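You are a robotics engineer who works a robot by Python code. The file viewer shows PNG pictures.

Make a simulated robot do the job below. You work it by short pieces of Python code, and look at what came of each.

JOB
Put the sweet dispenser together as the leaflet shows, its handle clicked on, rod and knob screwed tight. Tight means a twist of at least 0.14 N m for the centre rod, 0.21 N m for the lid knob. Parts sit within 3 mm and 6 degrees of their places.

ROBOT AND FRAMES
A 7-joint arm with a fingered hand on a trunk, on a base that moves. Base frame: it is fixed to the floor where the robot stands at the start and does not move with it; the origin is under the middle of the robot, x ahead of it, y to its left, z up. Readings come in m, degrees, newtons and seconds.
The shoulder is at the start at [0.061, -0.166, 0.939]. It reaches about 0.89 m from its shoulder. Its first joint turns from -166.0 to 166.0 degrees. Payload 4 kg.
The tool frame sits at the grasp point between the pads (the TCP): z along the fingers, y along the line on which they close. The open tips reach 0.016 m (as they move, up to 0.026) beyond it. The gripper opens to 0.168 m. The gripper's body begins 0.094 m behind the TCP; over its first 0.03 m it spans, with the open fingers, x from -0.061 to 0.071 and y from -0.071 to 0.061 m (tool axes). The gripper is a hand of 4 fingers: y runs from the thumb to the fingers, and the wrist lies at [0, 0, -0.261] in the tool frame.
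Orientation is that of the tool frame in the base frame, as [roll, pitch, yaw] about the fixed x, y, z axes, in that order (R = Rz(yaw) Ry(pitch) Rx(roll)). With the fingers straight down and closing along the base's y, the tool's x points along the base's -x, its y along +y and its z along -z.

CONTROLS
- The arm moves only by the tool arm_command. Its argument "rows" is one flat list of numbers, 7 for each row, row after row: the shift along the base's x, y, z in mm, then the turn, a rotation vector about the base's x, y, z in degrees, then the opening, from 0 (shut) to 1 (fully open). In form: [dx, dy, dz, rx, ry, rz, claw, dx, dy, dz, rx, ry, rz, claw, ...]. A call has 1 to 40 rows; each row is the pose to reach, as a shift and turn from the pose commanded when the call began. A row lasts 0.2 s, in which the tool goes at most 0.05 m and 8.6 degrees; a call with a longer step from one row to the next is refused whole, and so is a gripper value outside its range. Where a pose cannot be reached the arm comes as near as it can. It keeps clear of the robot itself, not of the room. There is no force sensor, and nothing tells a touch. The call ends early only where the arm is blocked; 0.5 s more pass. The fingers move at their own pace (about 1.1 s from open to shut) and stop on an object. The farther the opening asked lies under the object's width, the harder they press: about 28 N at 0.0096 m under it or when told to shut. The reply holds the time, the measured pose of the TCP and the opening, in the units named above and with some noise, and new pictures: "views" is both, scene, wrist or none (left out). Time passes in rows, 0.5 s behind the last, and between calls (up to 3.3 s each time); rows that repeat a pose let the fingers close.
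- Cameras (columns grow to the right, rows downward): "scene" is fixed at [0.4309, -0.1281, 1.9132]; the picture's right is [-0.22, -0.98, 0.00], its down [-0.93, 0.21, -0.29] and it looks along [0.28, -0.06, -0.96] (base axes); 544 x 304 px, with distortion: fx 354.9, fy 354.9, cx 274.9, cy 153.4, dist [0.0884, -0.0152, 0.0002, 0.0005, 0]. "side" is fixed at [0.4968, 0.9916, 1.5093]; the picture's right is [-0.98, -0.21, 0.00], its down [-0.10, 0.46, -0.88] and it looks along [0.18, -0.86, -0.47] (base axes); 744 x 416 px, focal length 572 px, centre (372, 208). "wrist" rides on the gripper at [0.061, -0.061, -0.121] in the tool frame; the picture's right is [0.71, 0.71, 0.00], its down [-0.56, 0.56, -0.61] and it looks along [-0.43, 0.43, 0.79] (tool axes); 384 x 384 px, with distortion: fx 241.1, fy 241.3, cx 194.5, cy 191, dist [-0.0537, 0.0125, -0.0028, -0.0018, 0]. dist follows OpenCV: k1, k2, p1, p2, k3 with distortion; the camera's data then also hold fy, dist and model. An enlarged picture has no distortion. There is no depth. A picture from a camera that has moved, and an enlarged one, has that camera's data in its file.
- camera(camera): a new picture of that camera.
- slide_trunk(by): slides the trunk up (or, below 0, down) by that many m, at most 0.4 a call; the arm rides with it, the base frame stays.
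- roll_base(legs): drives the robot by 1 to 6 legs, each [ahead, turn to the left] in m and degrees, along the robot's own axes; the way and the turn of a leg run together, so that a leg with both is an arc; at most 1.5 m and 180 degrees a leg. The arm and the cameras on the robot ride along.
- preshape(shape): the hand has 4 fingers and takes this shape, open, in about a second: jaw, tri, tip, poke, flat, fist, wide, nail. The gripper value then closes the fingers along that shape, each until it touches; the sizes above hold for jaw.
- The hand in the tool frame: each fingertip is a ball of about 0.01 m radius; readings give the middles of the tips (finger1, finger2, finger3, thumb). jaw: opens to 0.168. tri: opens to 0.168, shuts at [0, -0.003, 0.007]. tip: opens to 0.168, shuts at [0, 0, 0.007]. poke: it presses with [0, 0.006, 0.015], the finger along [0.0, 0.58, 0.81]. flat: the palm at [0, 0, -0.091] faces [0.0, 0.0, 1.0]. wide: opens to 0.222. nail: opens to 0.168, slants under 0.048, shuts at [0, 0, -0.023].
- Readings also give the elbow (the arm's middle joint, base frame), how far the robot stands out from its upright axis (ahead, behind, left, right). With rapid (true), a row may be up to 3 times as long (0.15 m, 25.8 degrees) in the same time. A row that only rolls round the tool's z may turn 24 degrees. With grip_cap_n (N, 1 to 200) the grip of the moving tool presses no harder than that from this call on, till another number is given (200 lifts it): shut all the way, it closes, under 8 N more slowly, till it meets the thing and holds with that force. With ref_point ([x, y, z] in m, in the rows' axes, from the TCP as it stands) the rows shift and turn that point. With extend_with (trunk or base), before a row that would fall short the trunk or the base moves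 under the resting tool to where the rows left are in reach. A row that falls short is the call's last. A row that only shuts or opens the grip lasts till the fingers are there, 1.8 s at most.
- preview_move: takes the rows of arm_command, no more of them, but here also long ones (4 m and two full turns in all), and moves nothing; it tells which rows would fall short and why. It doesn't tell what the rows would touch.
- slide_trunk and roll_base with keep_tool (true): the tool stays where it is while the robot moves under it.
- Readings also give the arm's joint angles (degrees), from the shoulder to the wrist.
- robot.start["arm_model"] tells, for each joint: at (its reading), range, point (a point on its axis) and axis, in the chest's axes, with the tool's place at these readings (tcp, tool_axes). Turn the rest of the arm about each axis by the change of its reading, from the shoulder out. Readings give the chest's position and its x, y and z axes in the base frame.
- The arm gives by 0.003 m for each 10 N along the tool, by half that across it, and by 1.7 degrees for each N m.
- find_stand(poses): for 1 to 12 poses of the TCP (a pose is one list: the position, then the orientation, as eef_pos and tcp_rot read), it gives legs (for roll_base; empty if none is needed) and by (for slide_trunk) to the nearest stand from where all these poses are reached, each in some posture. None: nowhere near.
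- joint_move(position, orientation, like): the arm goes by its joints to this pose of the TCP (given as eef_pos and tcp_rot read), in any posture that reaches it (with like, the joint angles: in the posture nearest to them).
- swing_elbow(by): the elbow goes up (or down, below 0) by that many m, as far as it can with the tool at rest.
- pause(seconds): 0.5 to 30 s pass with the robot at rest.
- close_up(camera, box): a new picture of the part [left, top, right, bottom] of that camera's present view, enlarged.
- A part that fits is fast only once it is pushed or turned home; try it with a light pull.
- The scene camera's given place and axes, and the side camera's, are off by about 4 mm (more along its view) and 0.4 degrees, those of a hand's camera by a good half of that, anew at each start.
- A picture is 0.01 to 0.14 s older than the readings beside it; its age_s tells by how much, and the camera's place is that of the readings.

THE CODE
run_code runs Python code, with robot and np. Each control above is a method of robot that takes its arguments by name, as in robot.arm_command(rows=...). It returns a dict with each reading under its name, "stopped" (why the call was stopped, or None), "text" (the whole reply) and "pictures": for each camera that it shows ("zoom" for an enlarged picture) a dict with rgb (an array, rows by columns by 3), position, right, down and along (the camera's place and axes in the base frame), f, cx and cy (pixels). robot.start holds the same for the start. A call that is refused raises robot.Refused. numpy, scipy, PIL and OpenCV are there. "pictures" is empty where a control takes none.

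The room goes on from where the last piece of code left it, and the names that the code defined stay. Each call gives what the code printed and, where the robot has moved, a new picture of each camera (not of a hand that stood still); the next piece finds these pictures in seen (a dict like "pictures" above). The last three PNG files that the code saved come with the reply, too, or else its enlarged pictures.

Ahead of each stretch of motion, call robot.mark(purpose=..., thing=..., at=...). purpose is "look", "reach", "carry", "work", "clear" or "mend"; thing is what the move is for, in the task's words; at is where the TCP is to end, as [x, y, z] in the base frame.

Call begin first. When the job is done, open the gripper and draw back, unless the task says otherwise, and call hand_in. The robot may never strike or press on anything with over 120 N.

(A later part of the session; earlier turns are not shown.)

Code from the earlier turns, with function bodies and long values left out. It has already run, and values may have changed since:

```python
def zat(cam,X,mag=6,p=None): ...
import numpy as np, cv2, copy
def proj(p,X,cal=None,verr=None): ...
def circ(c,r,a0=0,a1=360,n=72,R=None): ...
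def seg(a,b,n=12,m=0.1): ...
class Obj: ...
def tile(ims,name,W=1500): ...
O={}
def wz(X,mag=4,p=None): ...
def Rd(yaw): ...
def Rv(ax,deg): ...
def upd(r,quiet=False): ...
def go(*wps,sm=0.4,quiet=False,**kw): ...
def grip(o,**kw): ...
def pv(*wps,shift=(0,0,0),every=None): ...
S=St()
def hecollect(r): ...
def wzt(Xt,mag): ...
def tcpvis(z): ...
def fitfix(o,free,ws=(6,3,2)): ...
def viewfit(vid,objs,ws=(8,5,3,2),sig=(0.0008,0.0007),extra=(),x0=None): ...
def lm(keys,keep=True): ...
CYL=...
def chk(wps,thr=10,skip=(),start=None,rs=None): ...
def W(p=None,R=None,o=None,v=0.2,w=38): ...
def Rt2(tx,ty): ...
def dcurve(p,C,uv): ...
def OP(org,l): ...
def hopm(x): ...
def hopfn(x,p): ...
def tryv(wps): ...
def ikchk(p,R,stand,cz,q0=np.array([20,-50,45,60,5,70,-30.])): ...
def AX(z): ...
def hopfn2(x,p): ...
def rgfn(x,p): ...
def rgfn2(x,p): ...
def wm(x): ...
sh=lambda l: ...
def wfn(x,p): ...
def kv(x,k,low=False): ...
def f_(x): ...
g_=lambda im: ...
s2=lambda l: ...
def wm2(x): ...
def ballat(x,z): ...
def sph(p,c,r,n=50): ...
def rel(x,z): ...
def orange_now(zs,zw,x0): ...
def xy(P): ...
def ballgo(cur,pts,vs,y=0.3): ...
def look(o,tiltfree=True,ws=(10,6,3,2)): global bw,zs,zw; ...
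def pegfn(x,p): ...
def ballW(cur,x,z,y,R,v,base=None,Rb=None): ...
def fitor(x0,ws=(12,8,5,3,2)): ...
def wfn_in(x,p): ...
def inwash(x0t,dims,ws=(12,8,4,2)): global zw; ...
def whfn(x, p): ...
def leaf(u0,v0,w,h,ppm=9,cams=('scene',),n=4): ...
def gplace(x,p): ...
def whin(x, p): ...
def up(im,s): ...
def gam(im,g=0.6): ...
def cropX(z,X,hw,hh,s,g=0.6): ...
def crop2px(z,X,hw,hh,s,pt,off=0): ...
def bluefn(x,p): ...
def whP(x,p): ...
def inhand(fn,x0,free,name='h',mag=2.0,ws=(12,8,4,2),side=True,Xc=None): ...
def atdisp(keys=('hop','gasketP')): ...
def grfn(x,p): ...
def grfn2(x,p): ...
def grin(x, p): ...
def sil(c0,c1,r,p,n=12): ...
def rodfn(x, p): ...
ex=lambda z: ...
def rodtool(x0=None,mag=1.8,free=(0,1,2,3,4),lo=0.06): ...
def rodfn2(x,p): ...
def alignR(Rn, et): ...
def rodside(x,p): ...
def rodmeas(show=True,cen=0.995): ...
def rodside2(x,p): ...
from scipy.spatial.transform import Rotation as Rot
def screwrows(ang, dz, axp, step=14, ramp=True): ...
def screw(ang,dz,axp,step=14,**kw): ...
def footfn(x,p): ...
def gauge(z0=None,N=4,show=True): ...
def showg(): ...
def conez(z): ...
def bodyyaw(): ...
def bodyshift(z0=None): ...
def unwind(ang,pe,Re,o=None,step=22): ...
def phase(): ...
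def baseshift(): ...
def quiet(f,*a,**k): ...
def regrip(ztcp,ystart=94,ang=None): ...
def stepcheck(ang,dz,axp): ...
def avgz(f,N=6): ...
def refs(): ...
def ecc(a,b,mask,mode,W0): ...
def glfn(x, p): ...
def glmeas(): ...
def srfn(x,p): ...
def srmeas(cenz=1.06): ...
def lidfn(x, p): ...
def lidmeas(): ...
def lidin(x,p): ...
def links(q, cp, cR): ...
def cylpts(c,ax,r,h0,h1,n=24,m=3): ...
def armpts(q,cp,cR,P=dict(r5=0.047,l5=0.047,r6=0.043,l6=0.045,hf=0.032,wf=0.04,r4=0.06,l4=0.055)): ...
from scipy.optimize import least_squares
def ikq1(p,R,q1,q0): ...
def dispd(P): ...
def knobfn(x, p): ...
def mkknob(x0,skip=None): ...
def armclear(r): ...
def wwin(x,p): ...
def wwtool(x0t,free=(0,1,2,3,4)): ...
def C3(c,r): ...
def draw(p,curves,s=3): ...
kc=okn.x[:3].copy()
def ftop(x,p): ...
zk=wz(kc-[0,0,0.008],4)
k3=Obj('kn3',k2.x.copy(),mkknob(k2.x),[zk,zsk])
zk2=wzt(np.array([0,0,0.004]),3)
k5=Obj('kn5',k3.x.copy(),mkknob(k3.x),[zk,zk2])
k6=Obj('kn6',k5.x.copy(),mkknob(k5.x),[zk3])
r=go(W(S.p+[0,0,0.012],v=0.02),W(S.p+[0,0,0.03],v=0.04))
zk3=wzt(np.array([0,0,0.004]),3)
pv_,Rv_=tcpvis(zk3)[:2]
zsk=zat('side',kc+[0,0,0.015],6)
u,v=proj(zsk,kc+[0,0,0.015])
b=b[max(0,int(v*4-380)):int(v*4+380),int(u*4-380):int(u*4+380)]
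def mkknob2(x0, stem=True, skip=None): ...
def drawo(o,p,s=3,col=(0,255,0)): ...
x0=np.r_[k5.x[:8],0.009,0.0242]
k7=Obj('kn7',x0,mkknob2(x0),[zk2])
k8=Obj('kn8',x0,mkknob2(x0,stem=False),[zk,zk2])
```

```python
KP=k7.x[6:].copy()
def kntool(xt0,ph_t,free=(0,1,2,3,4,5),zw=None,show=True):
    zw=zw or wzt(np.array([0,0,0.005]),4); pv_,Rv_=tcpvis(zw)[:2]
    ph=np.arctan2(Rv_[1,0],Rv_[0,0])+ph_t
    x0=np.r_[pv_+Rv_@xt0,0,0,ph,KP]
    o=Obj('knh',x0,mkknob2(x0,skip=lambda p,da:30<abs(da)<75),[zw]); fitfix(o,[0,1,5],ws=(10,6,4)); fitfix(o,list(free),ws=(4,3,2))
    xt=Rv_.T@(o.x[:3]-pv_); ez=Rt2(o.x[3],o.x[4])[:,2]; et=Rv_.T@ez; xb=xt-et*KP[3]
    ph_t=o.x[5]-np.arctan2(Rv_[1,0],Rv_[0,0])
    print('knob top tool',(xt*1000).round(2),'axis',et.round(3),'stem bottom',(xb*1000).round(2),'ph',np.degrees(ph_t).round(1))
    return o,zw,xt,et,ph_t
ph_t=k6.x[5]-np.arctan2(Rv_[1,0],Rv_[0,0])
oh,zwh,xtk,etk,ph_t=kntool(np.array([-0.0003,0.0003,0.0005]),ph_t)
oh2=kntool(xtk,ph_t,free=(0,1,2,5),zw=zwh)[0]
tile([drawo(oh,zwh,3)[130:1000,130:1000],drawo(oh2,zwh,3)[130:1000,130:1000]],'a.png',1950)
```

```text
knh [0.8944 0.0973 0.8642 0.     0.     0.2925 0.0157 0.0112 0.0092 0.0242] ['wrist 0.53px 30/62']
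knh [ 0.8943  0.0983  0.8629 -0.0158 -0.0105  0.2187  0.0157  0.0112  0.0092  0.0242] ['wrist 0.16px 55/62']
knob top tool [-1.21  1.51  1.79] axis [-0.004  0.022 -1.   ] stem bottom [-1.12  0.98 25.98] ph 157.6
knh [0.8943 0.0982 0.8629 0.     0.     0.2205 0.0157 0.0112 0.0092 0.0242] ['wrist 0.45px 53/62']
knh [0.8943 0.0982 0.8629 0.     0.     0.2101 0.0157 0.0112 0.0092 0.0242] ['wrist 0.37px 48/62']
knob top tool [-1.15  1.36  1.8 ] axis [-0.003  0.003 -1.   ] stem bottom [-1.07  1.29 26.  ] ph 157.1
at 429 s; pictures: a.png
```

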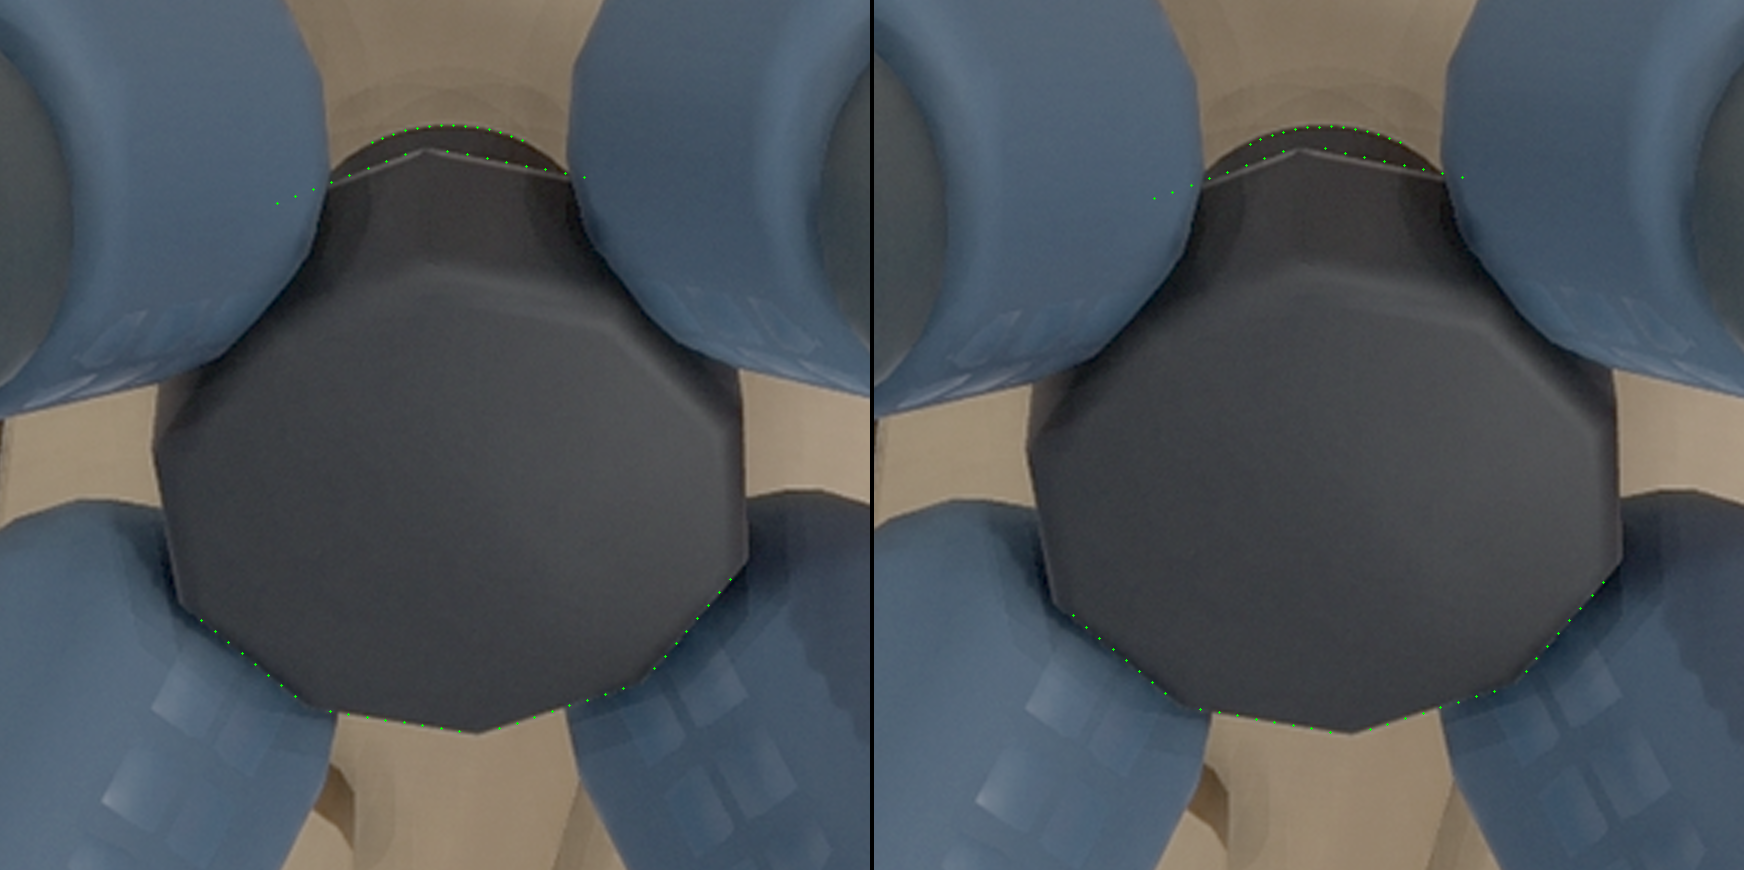

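```python
xtk=np.array([-0.00025,0.0005,-0.0001]); rtop=np.array([0.7580,0.0893,1.1048])
Rk=Rd(61); pk=rtop+[0,0,0.004]-Rk@(xtk+[0,0,0.0242])+[0.0005,0,0]
CYL.pop('knob',None)
wps=[W([S.p[0]+0.008,S.p[1],0.90],v=0.1),W([S.p[0]+0.010,S.p[1],1.07],Rd(42),v=0.2),W([0.865,0.095,1.15],Rd(52),v=0.16),W([pk[0],pk[1],1.151],Rk,v=0.13),W(pk,v=0.05)]
chk(wps,thr=20,rs=[0.023]*4); print(pv(*wps),pk)
robot.mark(purpose='carry',thing='lid knob',at=[float(v) for v in pk])
r=go(*wps); hecollect(r); armclear(r)
zq=wz([0.7584,0.0891,1.0],1.3)
zs=zat('side',[0.7582,0.0894,1.11],6); zw6=wzt(np.array([0,0,0.02]),4)
a=draw(zw6,[],2); b=draw(zs,[],4)
u,v=proj(zs,[0.7582,0.0894,1.112]); b=b[int(v*4-380):int(v*4+380),int(u*4-380):int(u*4+380)]
tile([a,b],'a.png',1950)
```

```text
clearance {'f1-hopA': (13.1, 1), 'f1-gasket': (16.6, 1), 'f1-silverP': (18.0, 1), 'f1-rodP': (18.8, 17), 'f2-rodP': (18.4, 17), 'f3-rodP': (18.7, 17), 'th-rodP': (19.1, 17)} rows 17
every row is in reach [0.7588 0.0888 1.1329]
t 433.3 stop None tcp [0.7577 0.0886 1.1323] err mm [-1.1 -0.2 -0.6] deg [ 0.09 -0.05 -0.  ] open 0.0296
  q [21.5, -48.7, -13.8, 105.7, -2.5, 88.0, -134.7] chest [0.3106, 0.1318, 1.103] tips [[23.2, -0.1, 6.0], [0.2, 23.4, 5.9], [-22.7, -0.4, 6.4], [-0.2, -22.3, 6.7]]
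arm clearance {'j5': 252, 'j6': 251, 'j4': 319, 'fore': 272, 'j7': 176}
at 433 s; pictures: scene, wrist, side, a.png
```

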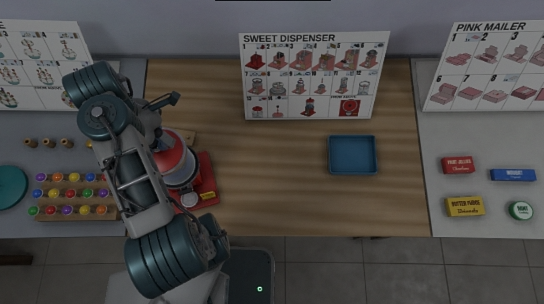

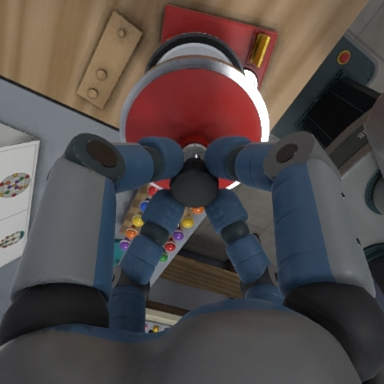

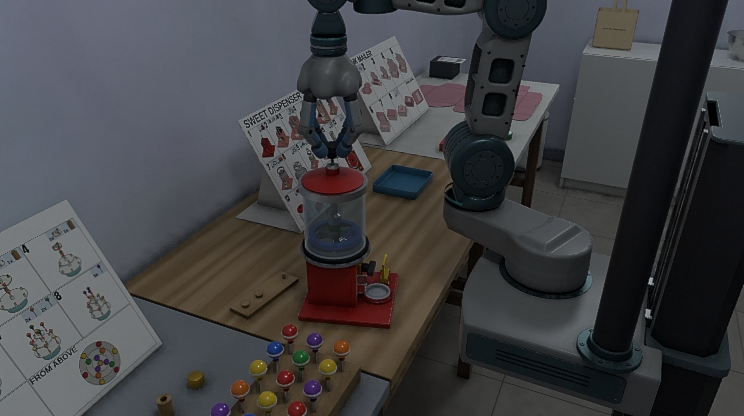

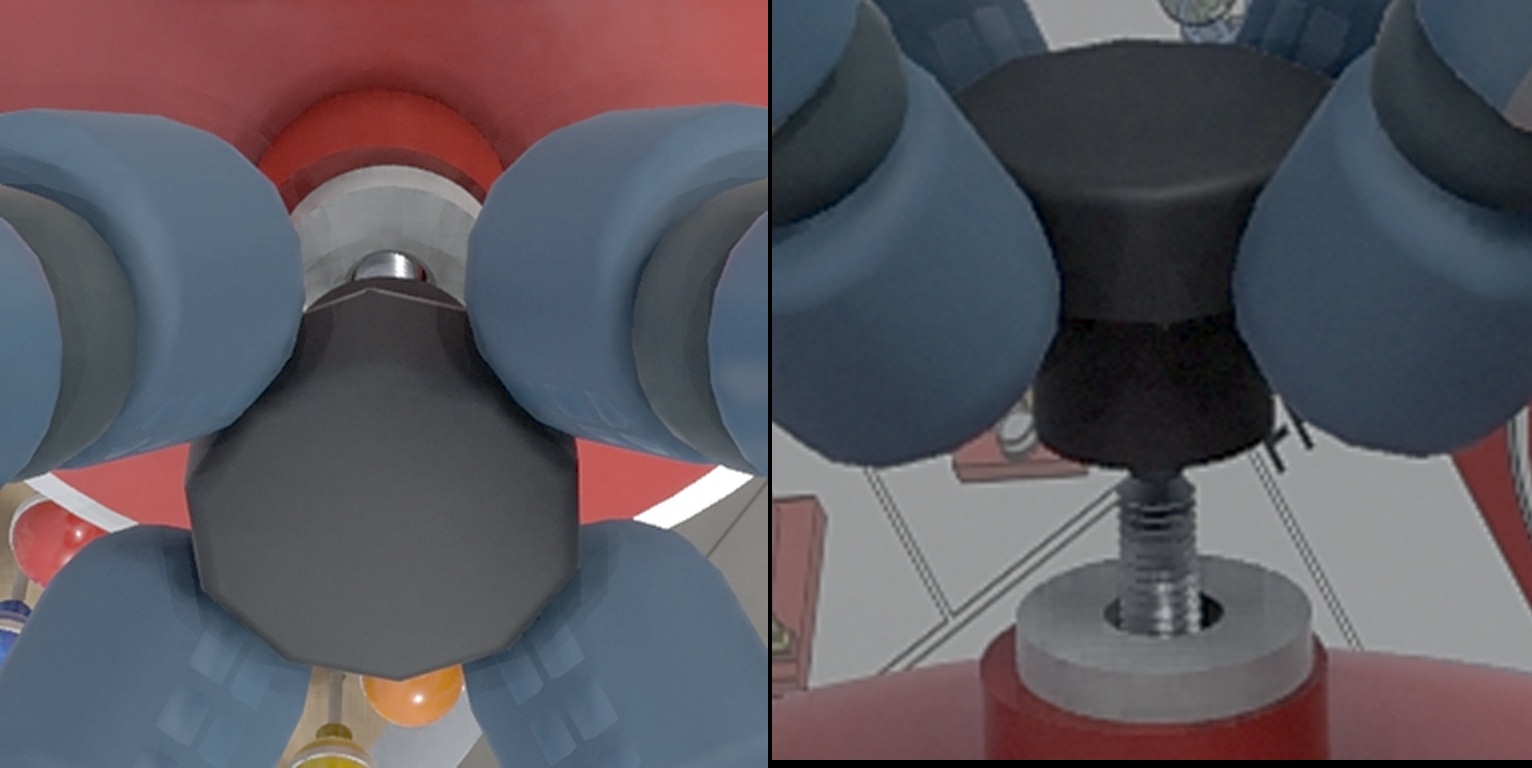

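```python
lm(['gasketP'],keep=False)
out=viewfit(S.n,[],extra=[(O['glassP'],zq),(O['silverP'],zq)])
oh,zwh,xt_,et_,ph_t=kntool(xtk,ph_t)
pv_,Rv_=tcpvis(zwh)[:2]; print('vis',pv_.round(4),((pv_-S.p)*1000).round(1))
def mkknob3(x0):
    f2=mkknob2(x0,skip=lambda p,da:(30<abs(da)<75) if p.get('cam')=='wrist' else (25<abs(da)<150))
    x0=np.array(x0)
    def fn(x,p):
        L=f2(x,p)
        if p.get('cam')=='side':
            c=np.array(x[:3]); R=Rt2(x[3],x[4]); ez=R[:,2]; d=np.array(p['position'])-x0[:3]; azc=np.degrees(np.arctan2(d[1],d[0]))
            L.append(circ(c-ez*x[9],x[8],azc-85,azc-20,12,R)); L.append(circ(c-ez*x[9],x[8],azc+20,azc+60,8,R))
        return L
    return fn
zs=zat('side',[0.7582,0.0894,1.11],6)
x0=oh.x.copy(); x0[:3]=pv_+Rv_@xtk
oj=Obj('knj',x0,mkknob3(x0),[zwh,zs]); fitfix(oj,[0,1,2,5],ws=(6,4,3)); fitfix(oj,[0,1,2,3,4,5],ws=(3,2))
ez=Rt2(oj.x[3],oj.x[4])[:,2]; print('top',oj.x[:3].round(5),'bottom',(oj.x[:3]-ez*oj.x[9]).round(5),ez.round(3),'tool',(Rv_.T@(oj.x[:3]-pv_)*1000).round(2))
# washer and rod in the same two views
def fww(x,p):
    d=np.array(p['position'])-np.array([0.758,0.089,1.09]); azc=np.degrees(np.arctan2(d[1],d[0]))
    c=np.array(x[:3])
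    if p.get('cam')=='side': return [circ(c,x[3],azc+110,azc+150,8),circ(c,x[3],azc-150,azc-110,8),circ(c-[0,0,x[4]],x[3],azc-70,azc+70,24)]
    return [circ(c-[0,0,x[4]],x[3],azc-45,azc+45,24)]
ow=Obj('ww2',[0.758,0.0895,1.0934,0.011,0.004],fww,[zwh,zs]); fitfix(ow,[0,1,2,3],ws=(6,4,3,2)); print(ow.x.round(5))
b=draw(zs,[(np.asarray(c[0]),(0,255,0)) for o in (oj,ow) for c in o.fn(o.x,zs)]+[(C3(rtop-[0,0,0.001],0.003),(255,255,0))],4)
u,v=proj(zs,[0.7582,0.0894,1.112]); b=b[int(v*4-380):int(v*4+380),int(u*4-380):int(u*4+380)]
a=draw(zwh,[(np.asarray(c[0]),(0,255,0)) for o in (oj,ow) for c in o.fn(o.x,zwh)]+[(C3([rtop[0],rtop[1],1.0934],0.003),(255,255,0))],2)
tile([a,b],'a.png',1950)
```

```text
view 199 [-0.52  0.45  0.2 ] [-0.004 -0.004 -0.001] inl 76 / 222 vis-cmd [-0.57 -1.03  0.03] [ 0.16 -0.06  0.01]
knh [0.7585 0.0878 1.133  0.     0.     0.6477 0.0157 0.0112 0.0092 0.0242] ['wrist 0.39px 47/70']
knh [0.7586 0.0877 1.1324 0.0537 0.0322 0.6615 0.0157 0.0112 0.0092 0.0242] ['wrist 0.40px 54/70']
knob top tool [-0.07 -0.39  0.51] axis [ 0.028 -0.054 -0.998] stem bottom [-0.76  0.91 24.67] ph 156.9
vis [0.7583 0.0878 1.1329] [-0.6 -1.   0. ]
knj [0.7577 0.0876 1.1332 0.0537 0.0322 0.6838 0.0157 0.0112 0.0092 0.0242] ['wrist 0.48px 32/62', 'side 0.48px 34/52']
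knj [0.7578 0.0879 1.1333 0.0415 0.0358 0.7349 0.0157 0.0112 0.0092 0.0242] ['wrist 0.64px 26/62', 'side 0.40px 33/52']
top [0.7578 0.0879 1.1333] bottom [0.7569 0.0889 1.1091] [ 0.036 -0.041  0.998] tool [ 0.2   0.46 -0.38]
ww2 [0.7578 0.0896 1.0935 0.011  0.004 ] ['wrist 0.56px 18/24', 'side 0.14px 40/40']
[0.7578 0.0896 1.0935 0.011  0.004 ]
at 433 s; pictures: a.png
```

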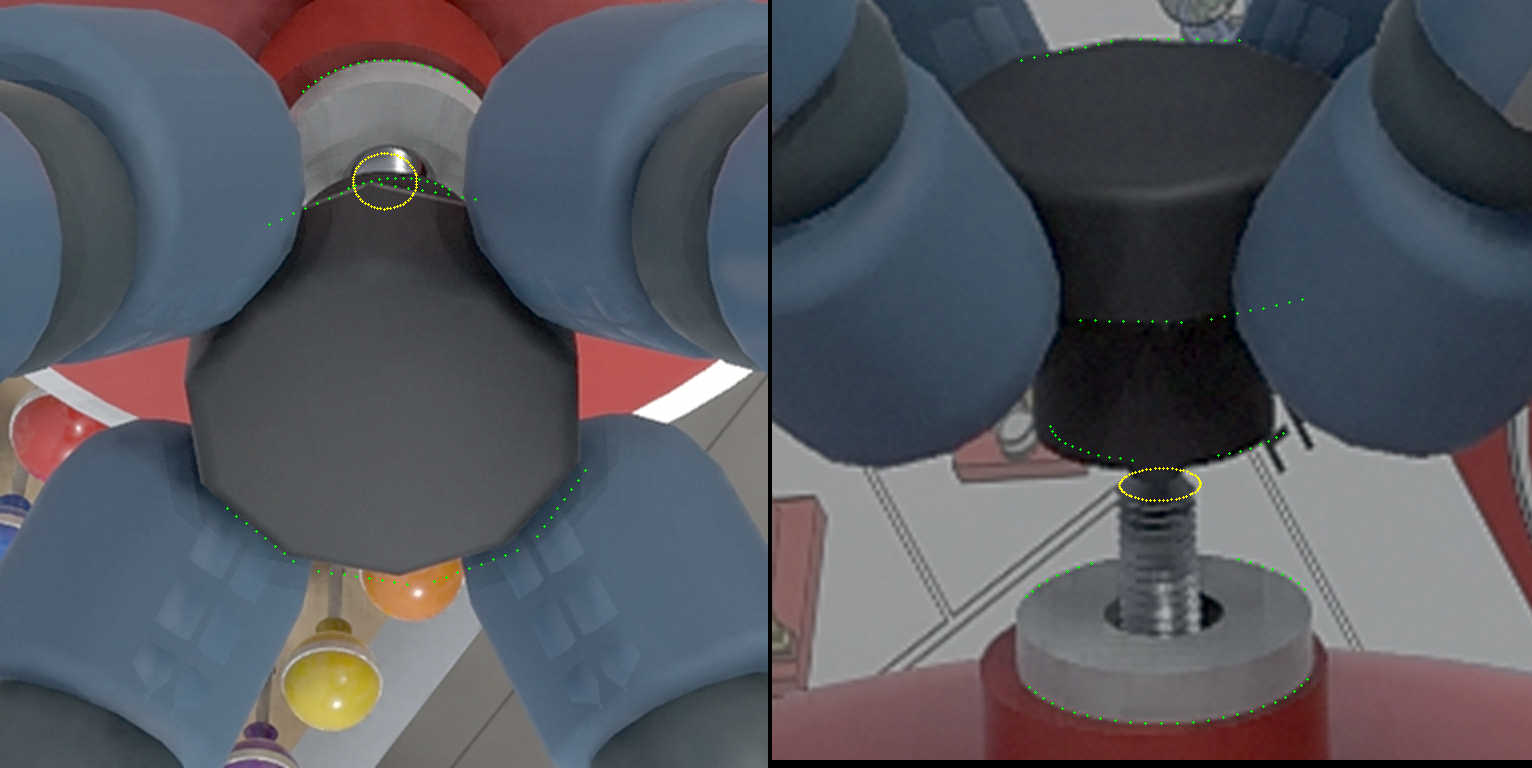

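```python
def pts_fit():
    u0,v0=proj(zs,[0.7582,0.0894,1.112]); ox,oy=int(u0*4-380),int(v0*4-380)
    wv=np.array([(403,573),(300,562),(203,483),(510,540),(580,465)])/2-0.5
    wl=np.array([372,183])/2-0.5
    sv=(np.array([1165-772+ox,325+oy]))/4-0.5
    def res(y):
        x=np.r_[y[:6],KP[0],y[6],KP[2],y[7]]; c=x[:3]; R=Rt2(x[3],x[4]); ez=R[:,2]
        V=np.array([c+R@np.array([np.cos(x[5]+k*np.pi/5),np.sin(x[5]+k*np.pi/5),0])*x[6] for k in range(10)])
        pu=np.array([proj(zwh,v) for v in V]); pl=np.array([proj(zwh,v-ez*x[7]) for v in V]); ps=np.array([proj(zs,v-ez*x[7]) for v in V])
        e=[]
        for w in wv: e+=list(pu[np.argmin(np.linalg.norm(pu-w,axis=1))]-w)
        e+=list(pl[np.argmin(np.linalg.norm(pl-wl,axis=1))]-wl)
        e+=list(ps[np.argmin(np.linalg.norm(ps-sv,axis=1))]-sv)
        B=np.array([c-ez*x[9]+R@np.array([np.cos(t),np.sin(t),0])*x[8] for t in np.linspace(0,2*np.pi,180)])
        bw=np.array([proj(zwh,b) for b in B]); bs=np.array([proj(zs,b) for b in B])
        e+=[bw[:,1].min()-(172/2-0.5), (bs[:,0].min()+bs[:,0].max())/2-((1153.5-772+ox)/4-0.5), bs[:,1].max()-((468+oy)/4-0.5)]
        e+=[np.array([proj(zs,v) for v in V])[:,1].min()-((40+oy)/4-0.5)]
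        e+=[(y[6]-KP[1])/0.0003,(y[7]-KP[3])/0.0004]
        return np.array(e)
    s=least_squares(res,np.r_[pv_+Rv_@xtk,0,0,0.66,KP[1],KP[3]],x_scale=[1e-3]*3+[0.03]*3+[1e-3]*2); print(s.fun.round(1))
    y=s.x; return np.r_[y[:6],KP[0],y[6],KP[2],y[7]]
xm=pts_fit(); ez=Rt2(xm[3],xm[4])[:,2]; print(xm.round(5),(xm[:3]-ez*xm[9]).round(5))
oj=Obj('knj',xm,mkknob3(xm),[zwh,zs]); fitfix(oj,[0,1,2,3,4,5],ws=(2,2))
ez=Rt2(oj.x[3],oj.x[4])[:,2]; print('top',oj.x[:3].round(5),'bottom',(oj.x[:3]-ez*oj.x[9]).round(5),ez.round(3),'tool',(Rv_.T@(oj.x[:3]-pv_)*1000).round(2))
b=draw(zs,[(np.asarray(c[0]),(0,255,0)) for o in (oj,ow) for c in o.fn(o.x,zs)]+[(C3(rtop-[0,0,0.001],0.003),(255,255,0))],4)
u,v=proj(zs,[0.7582,0.0894,1.112]); b=b[int(v*4-380):int(v*4+380),int(u*4-380):int(u*4+380)]
a=draw(zwh,[(np.asarray(c[0]),(0,255,0)) for o in (oj,ow) for c in o.fn(o.x,zwh)]+[(C3([rtop[0],rtop[1],1.0934],0.003),(255,255,0))],2)
tile([a,b],'a.png',1950)
```

```text
[ 0.1  2.4 -6.  -2.1  1.4  2.4  1.9  1.2  1.5 -1.8 -0.1 -0.9  1.4  1.5 -0.9  0.7 -0.2  0.2 -2.4 -0.8]
[ 0.758   0.0881  1.1325  0.019  -0.0136  0.6599  0.0158  0.0105  0.0092  0.0239] [0.7584 0.0886 1.1087]
knj [ 0.7583  0.0883  1.1325 -0.0029 -0.0038  0.6607  0.0157  0.0105  0.0092  0.0239] ['wrist 0.21px 43/62', 'side 0.30px 32/52']
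top [0.7583 0.0883 1.1325] bottom [0.7584 0.0882 1.1086] [-0.004  0.003  1.   ] tool [-0.44  0.19  0.42]
at 433 s; pictures: a.png
```

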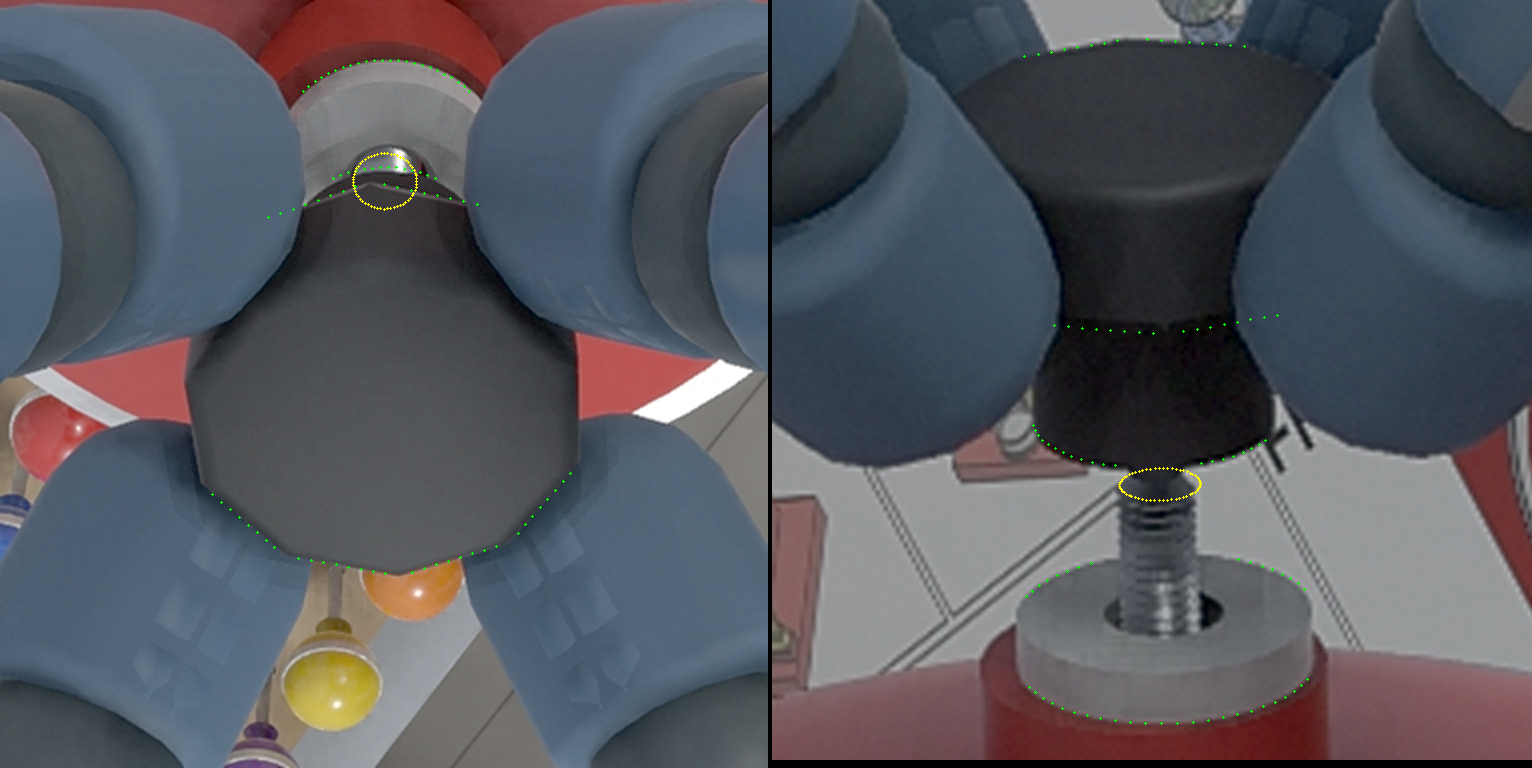

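```python
def stemz(n=3,show=None):
    z=avgz('side',[0.7582,0.0894,1.11],n) if False else zat('side',[0.7582,0.0894,1.11],6)
    return z
def sidecrop(z,cs=[]):
    b=draw(z,cs,4); u,v=proj(z,[0.7582,0.0894,1.108]); return b[int(v*4-380):int(v*4+380),int(u*4-380):int(u*4+380)]
p1=S.p+[-0.00025,0.0006,-0.002]; p2=np.array([p1[0],p1[1],1.1245])
robot.mark(purpose='carry',thing='lid knob',at=[float(v) for v in p2])
r=go(W(p1,v=0.015),W(p2,v=0.012)); hecollect(r)
zs=zat('side',[0.7582,0.0894,1.11],6); zw4=wzt(np.array([0,0,0.005]),4)
pb=np.array([0.7582,0.0888,1.1086-(1.1329-1.1245)])
tile([draw(zw4,[],2),sidecrop(zs,[(C3(pb,0.009),(0,255,0))])],'a.png',1950)
```

```text
t 435.0 stop None tcp [0.7557 0.0904 1.1277] err mm [-2.9  1.   3.2] deg [ 0.17 -0.32  0.1 ] open 0.0303
  q [21.4, -49.4, -14.1, 107.0, -0.6, 86.8, -135.9] chest [0.3106, 0.1313, 1.1031] tips [[21.6, -0.3, 5.3], [0.2, 23.4, 5.9], [-22.7, 0.1, 5.2], [-0.6, -21.7, 5.9]]
at 435 s; pictures: scene, wrist, side, a.png
```

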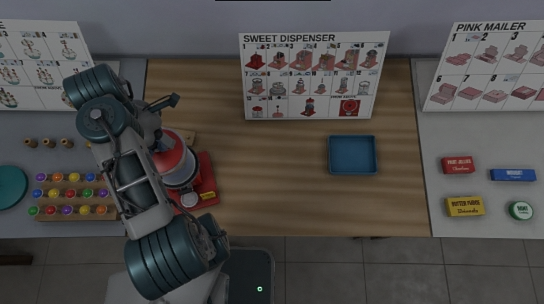

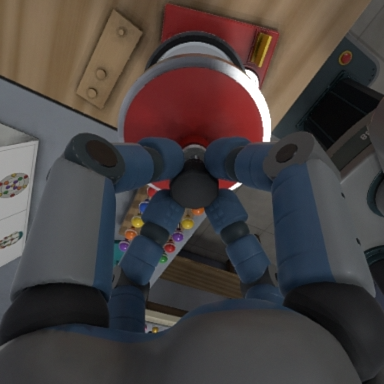

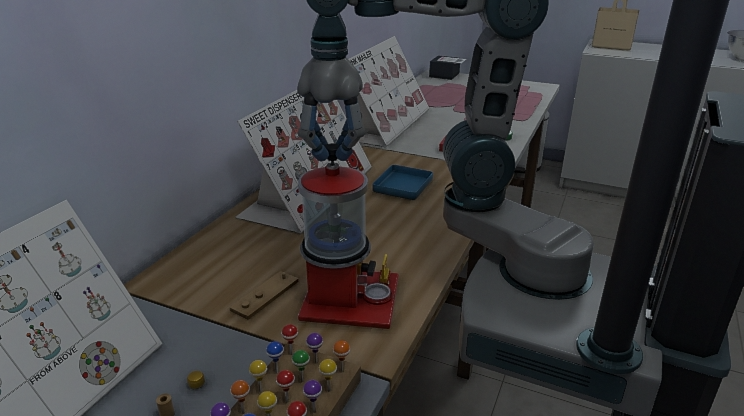

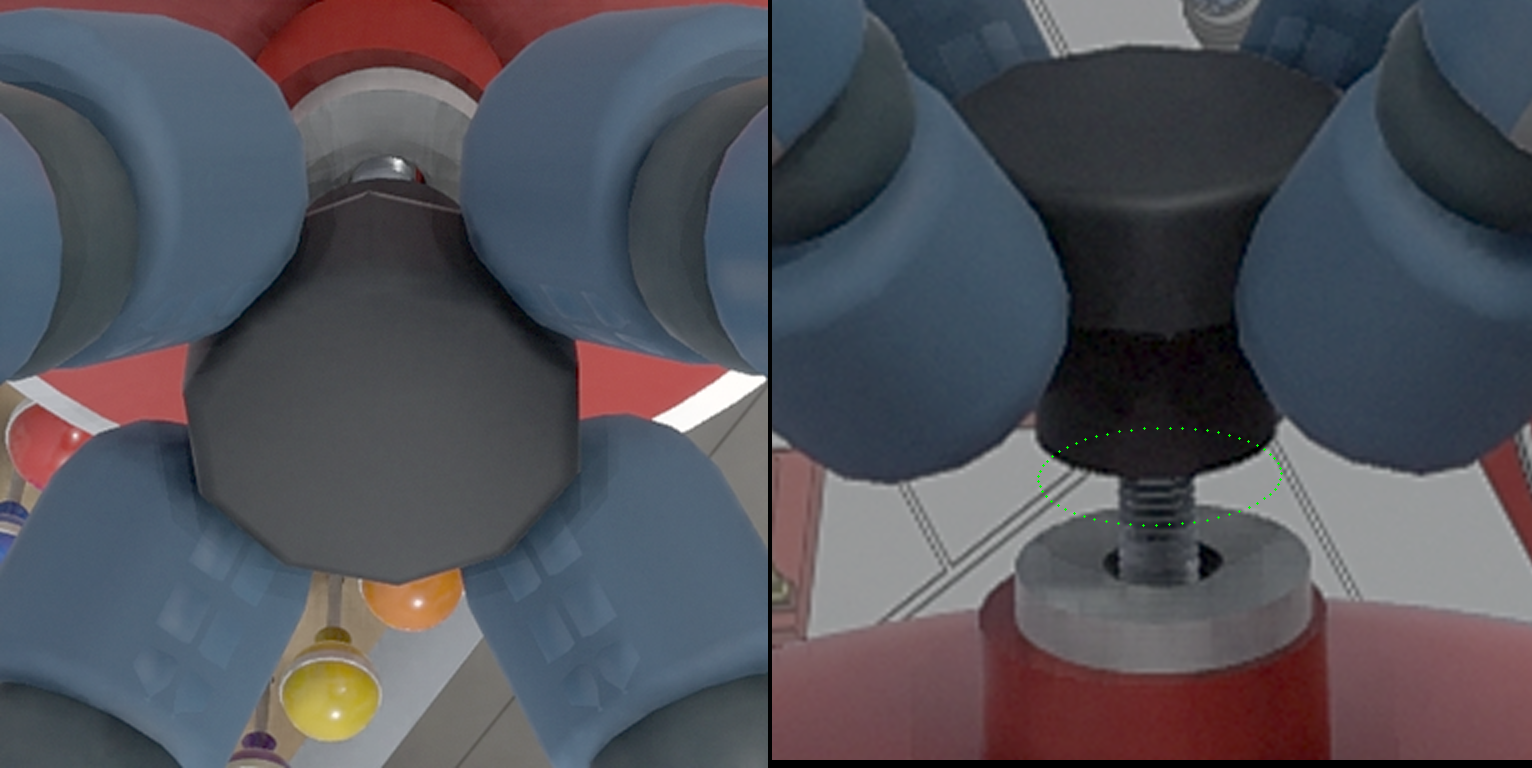

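```python
zq=wz([0.7584,0.0891,1.0],1.3); lm(['gasketP'],keep=False)
out=viewfit(S.n,[],extra=[(O['glassP'],zq),(O['silverP'],zq)])
zwh=wzt(np.array([0,0,0.005]),4); pv_,Rv_=tcpvis(zwh)[:2]; print('vis',pv_.round(4),((pv_-S.p)*1000).round(1))
KP=oj.x[6:].copy()
x0=oj.x.copy(); x0[:3]=[0.7580,0.0889,1.1279]
oj=Obj('knj',x0,mkknob3(x0),[zwh,zs]); fitfix(oj,[0,1,2,5],ws=(4,3)); fitfix(oj,[0,1,2,3,4,5],ws=(2,2))
ez=Rt2(oj.x[3],oj.x[4])[:,2]; print('top',oj.x[:3].round(5),'bottom',(oj.x[:3]-ez*oj.x[9]).round(5),ez.round(3),'tool',(Rv_.T@(oj.x[:3]-pv_)*1000).round(2))
ow=Obj('ww2',[0.758,0.0895,1.0934,0.011,0.004],fww,[zwh,zs]); fitfix(ow,[0,1,2],ws=(4,3,2)); print(ow.x.round(5))
def cvs(objs,p): return [(np.asarray(c[0]),(0,255,0)) for o in objs for c in o.fn(o.x,p)]
tile([draw(zwh,cvs((oj,ow),zwh),2),sidecrop(zs,cvs((oj,ow),zs))],'a.png',1950)
```

```text
view 200 [-0.55  0.99  0.74] [-0.013 -0.005 -0.001] inl 73 / 222 vis-cmd [-0.94 -0.11  4.28] [ 0.03 -0.21  0.13]
vis [0.7576 0.0893 1.1288] [-0.9 -0.1  4.3]
knj [ 0.7581  0.0894  1.1285 -0.0029 -0.0038  0.6469  0.0157  0.0105  0.0092  0.0239] ['wrist 0.69px 19/62', 'side 0.50px 32/52']
knj [ 0.7582  0.0897  1.1284 -0.0215 -0.0004  0.6498  0.0157  0.0105  0.0092  0.0239] ['wrist 0.52px 18/62', 'side 0.18px 41/52']
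top [0.7581 0.0897 1.1284] bottom [0.7582 0.0892 1.1045] [-0.     0.022  1.   ] tool [-0.59 -0.27  0.42]
ww2 [0.7577 0.0897 1.0936 0.011  0.004 ] ['wrist 0.28px 24/24', 'side 0.22px 40/40']
[0.7577 0.0897 1.0936 0.011  0.004 ]
at 435 s; pictures: a.png
```

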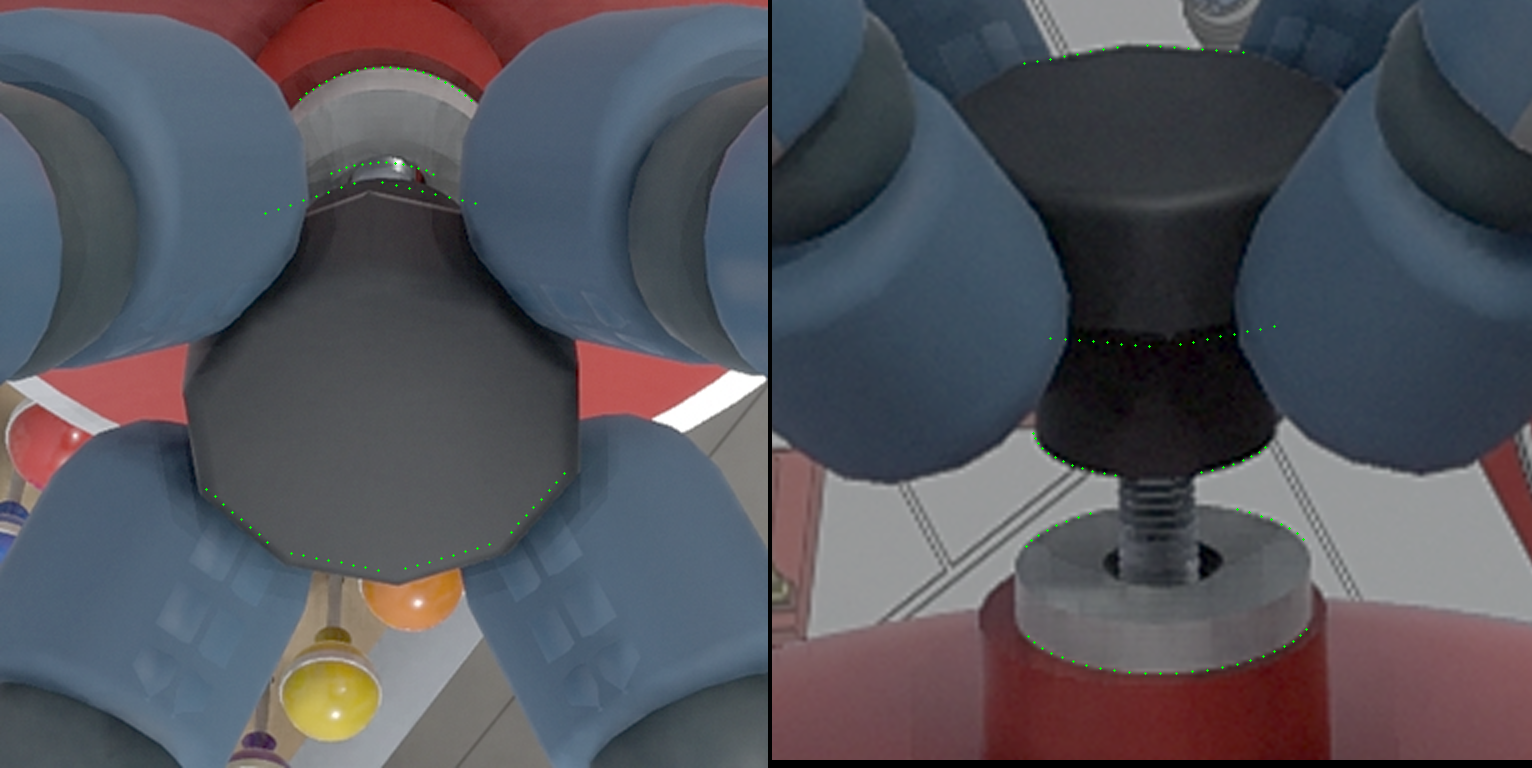

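```python
best=None
for dy in (0.0008,0.0012,0.0016):
    x0=oj.x.copy(); x0[1]+=dy; x0[2]+=0.45*dy; x0[3]=0
    o=Obj('knj',x0,mkknob3(x0),[zwh,zs]); fitfix(o,[0,1,2,5],ws=(3,2)); fitfix(o,[0,1,2,3,4,5],ws=(2,2))
    ez=Rt2(o.x[3],o.x[4])[:,2]; print('top',o.x[:3].round(5),'bottom',(o.x[:3]-ez*o.x[9]).round(5),ez.round(3),'tool',(Rv_.T@(o.x[:3]-pv_)*1000).round(2))
    if dy==0.0012: best=o
cr=[(C3([rtop[0],rtop[1],1.0934],0.003),(255,255,0))]
tile([draw(zwh,cvs((best,ow),zwh)+cr,2),sidecrop(zs,cvs((best,ow),zs)+cr)],'a.png',1950)
```

```text
knj [ 0.7576  0.0903  1.1289  0.     -0.0004  0.6614  0.0157  0.0105  0.0092  0.0239] ['wrist 0.32px 56/62', 'side 0.47px 28/52']
knj [ 0.7576  0.0901  1.129   0.0107 -0.0021  0.6633  0.0157  0.0105  0.0092  0.0239] ['wrist 0.19px 56/62', 'side 0.60px 29/52']
top [0.7576 0.0901 1.129 ] bottom [0.7577 0.0904 1.1052] [-0.002 -0.011  1.   ] tool [-0.69  0.39 -0.24]
knj [ 0.7577  0.0903  1.1289  0.     -0.0004  0.6736  0.0157  0.0105  0.0092  0.0239] ['wrist 0.37px 53/62', 'side 0.44px 30/52']
knj [ 0.7576  0.0901  1.129   0.0107 -0.0021  0.6639  0.0157  0.0105  0.0092  0.0239] ['wrist 0.19px 55/62', 'side 0.61px 29/52']
top [0.7576 0.0901 1.129 ] bottom [0.7577 0.0904 1.1052] [-0.002 -0.011  1.   ] tool [-0.69  0.39 -0.24]
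knj [ 0.7578  0.0906  1.129   0.     -0.0004  0.6574  0.0157  0.0105  0.0092  0.0239] ['wrist 1.00px 29/62', 'side 0.45px 32/52']
knj [ 0.7575  0.0907  1.1288 -0.02   -0.0129  0.6622  0.0157  0.0105  0.0092  0.0239] ['wrist 0.29px 52/62', 'side 0.30px 41/52']
top [0.7575 0.0907 1.1288] bottom [0.7578 0.0902 1.1049] [-0.013  0.02   1.   ] tool [-1.16  0.8  -0.01]
at 435 s; pictures: a.png
```

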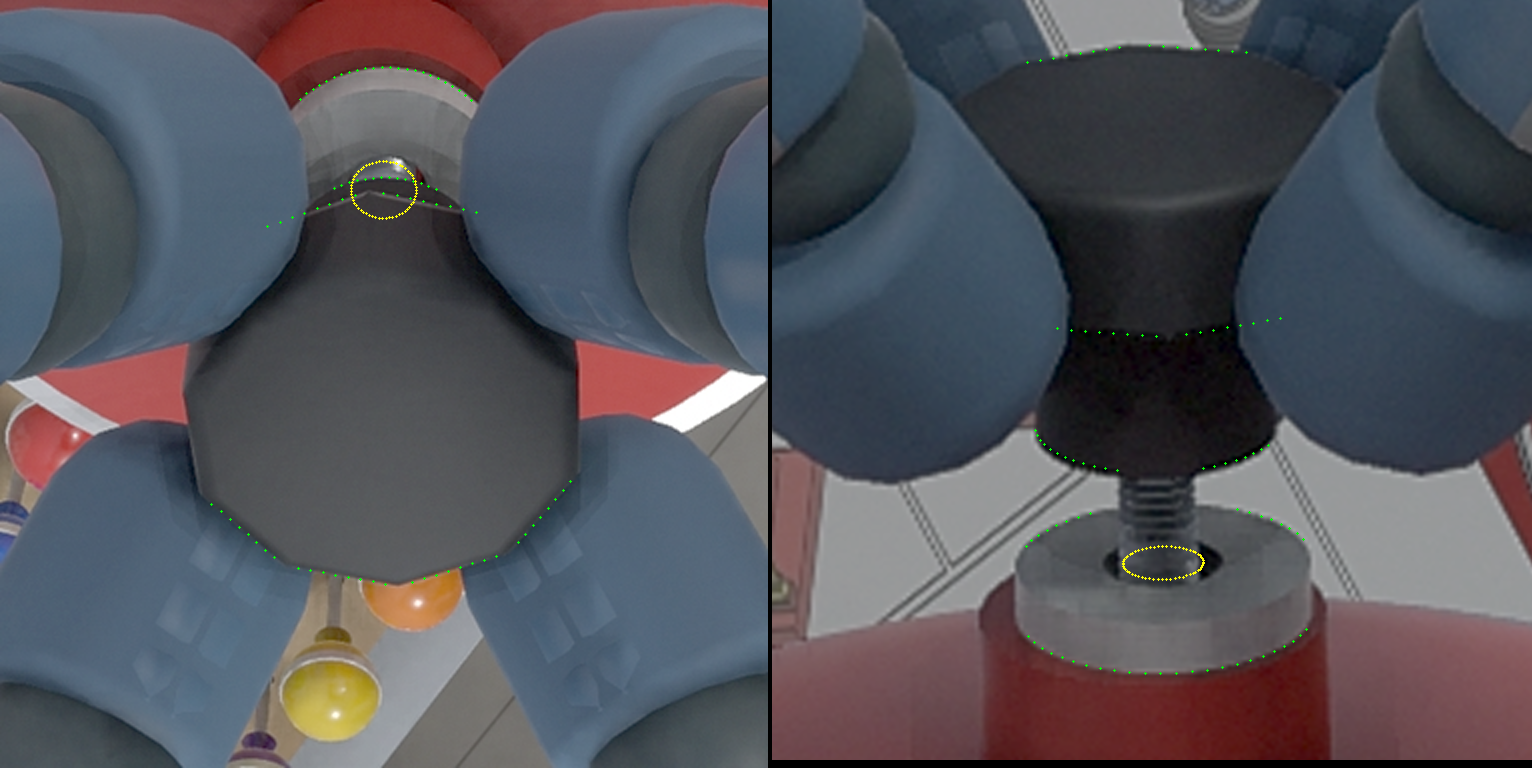

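```python
def screw2(ang,shift,step=14,off=None,**kw):
    # clockwise about the knob's axis, with a shift of that axis spread over the first third (xy) and the whole (z)
    off=np.zeros(3) if off is None else off
    n=int(np.ceil(abs(ang)/step))+1; w=np.ones(n); w[0]=w[-1]=0.5; s=np.cumsum(w)/w.sum(); rows=[]
    ax=S.p+S.R@off; ax[2]=S.p[2]; shift=np.array(shift,float)
    for f in s:
        Q=Rv([0,0,1],-ang*f); g=min(1,f*ang/30)
        p=ax+Q@(S.p-ax)+np.r_[shift[:2]*g,shift[2]*(g if shift[2]>0 else f)]
        rows+=list((p-S.p)*1000)+list(Rot.from_matrix(Q).as_rotvec(degrees=True))+[S.o/0.168]; last=(p,Q@S.R)
    rows=[float(v) for v in rows]
    try: r=robot.arm_command(rows=rows,**kw)
    except robot.Refused as e:
        print('refused',e); r=robot.arm_command(rows=rows,rapid=True,**kw)
    S.p,S.R=last; upd(r); return r
robot.mark(purpose='work',thing='lid knob',at=[0.7585,0.0885,1.118])
r=screw2(90,[0.0001,-0.0009,0.0015],step=12,off=np.array([-0.0003,0.0004,0])); hecollect(r)
zs=zat('side',[0.7582,0.0894,1.11],6); zwh=wzt(np.array([0,0,0.005]),4)
tile([draw(zwh,[],2),sidecrop(zs,[(C3([0.7577,0.0893,1.1048],0.009),(0,255,0))])],'a.png',1950)
```

```text
t 437.3 stop None tcp [0.7558 0.0889 1.1261] err mm [-2.2  0.1  0.1] deg [-0.14 -0.04 -0.1 ] open 0.0302
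  q [10.8, -34.3, -18.5, 111.2, 2.1, 87.3, -52.8] chest [0.3099, 0.1319, 1.1046] tips [[21.6, -0.3, 5.3], [0.2, 23.4, 5.9], [-22.7, 0.1, 5.2], [-0.6, -21.7, 5.9]]
at 437 s; pictures: scene, wrist, side, a.png
```

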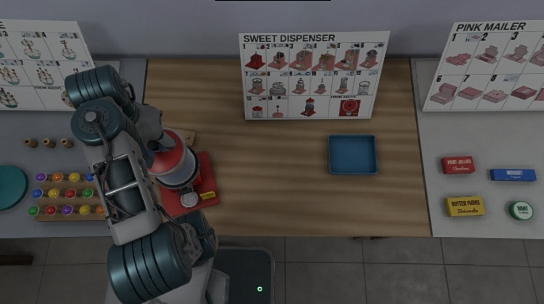

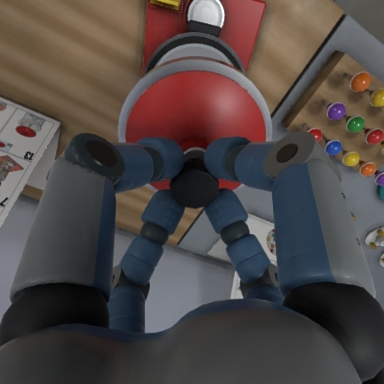

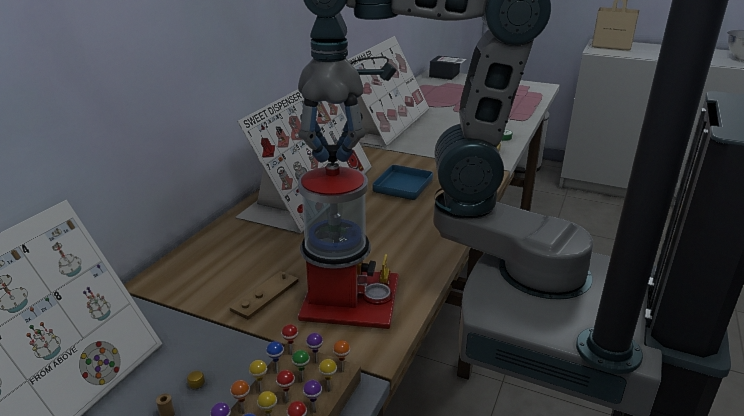

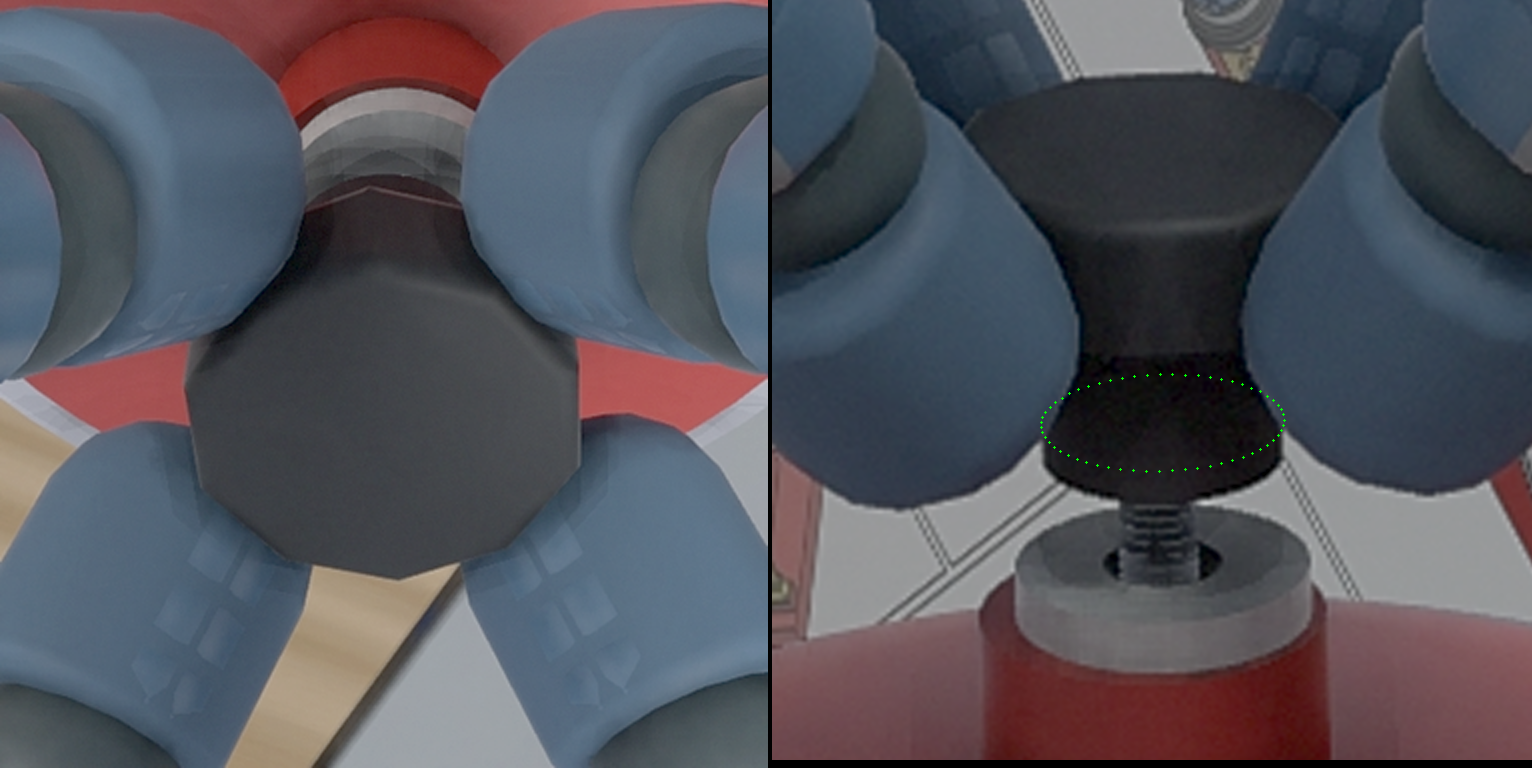

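```python
def fstem(x,p):
    d=np.array(p['position'])-np.array([0.758,0.089,1.10]); azc=np.degrees(np.arctan2(d[1],d[0]))
    return [circ(np.array(x[:3]),x[3],azc-88,azc-25,14),circ(np.array(x[:3]),x[3],azc+25,azc+88,14)]
def stemfit(z,z0,y=0.0892):
    best=None
    for dz in (-0.001,0,0.001):
        o=Obj('stem',[0.7580,y,z0+dz,0.009],fstem,[z]); quiet(fitfix,o,[0,2],ws=(4,3,2))
        im=z['rgb'].astype(float).mean(2); sc=0
        for c in o.fn(o.x,z):
            for X in np.asarray(c[0]):
                u,v=proj(z,X); cu,cv_=proj(z,o.x[:3]+[0,0,0.003]); d=np.array([u-cu,v-cv_]); d/=np.linalg.norm(d)
                g=lambda q:im[int(round(q[1])),int(round(q[0]))]
                sc+=min(30,g(np.array([u,v])+d*1.6))-min(30,g(np.array([u,v])-d*1.6))
        if best is None or sc>best[0]: best=(sc,o)
    o=best[1]; print('stem bottom x %.4f z %.4f gap %.2f mm'%(o.x[0],o.x[2],(o.x[2]-1.0935)*1000)); return o
stemfit(zs,1.1023)
p2=np.array([S.p[0]+0.0003,S.p[1]-0.0002,1.1198])
robot.mark(purpose='work',thing='lid knob',at=[float(v) for v in p2])
r=go(W(p2,v=0.01)); hecollect(r)
zs=zat('side',[0.7582,0.0894,1.11],6); zwh=wzt(np.array([0,0,0.005]),4)
ost=stemfit(zs,r['eef_pos'][2]-0.0237)
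tile([draw(zwh,[],2),sidecrop(zs,cvs([ost],zs))],'a.png',1950)
```

```text
stem bottom x 0.7578 z 1.1023 gap 8.76 mm
t 439.0 stop None tcp [0.756  0.0893 1.1221] err mm [-2.3  0.7  2.3] deg [-0.1  -0.17 -0.  ] open 0.0315
  q [10.9, -34.3, -18.5, 112.2, 1.4, 86.2, -52.4] chest [0.3097, 0.1319, 1.1047] tips [[21.6, -0.3, 5.3], [0.4, 22.7, 4.9], [-22.7, 0.1, 5.2], [0.5, -22.0, 4.7]]
stem bottom x 0.7584 z 1.0975 gap 4.04 mm
at 439 s; pictures: scene, wrist, side, a.png
```

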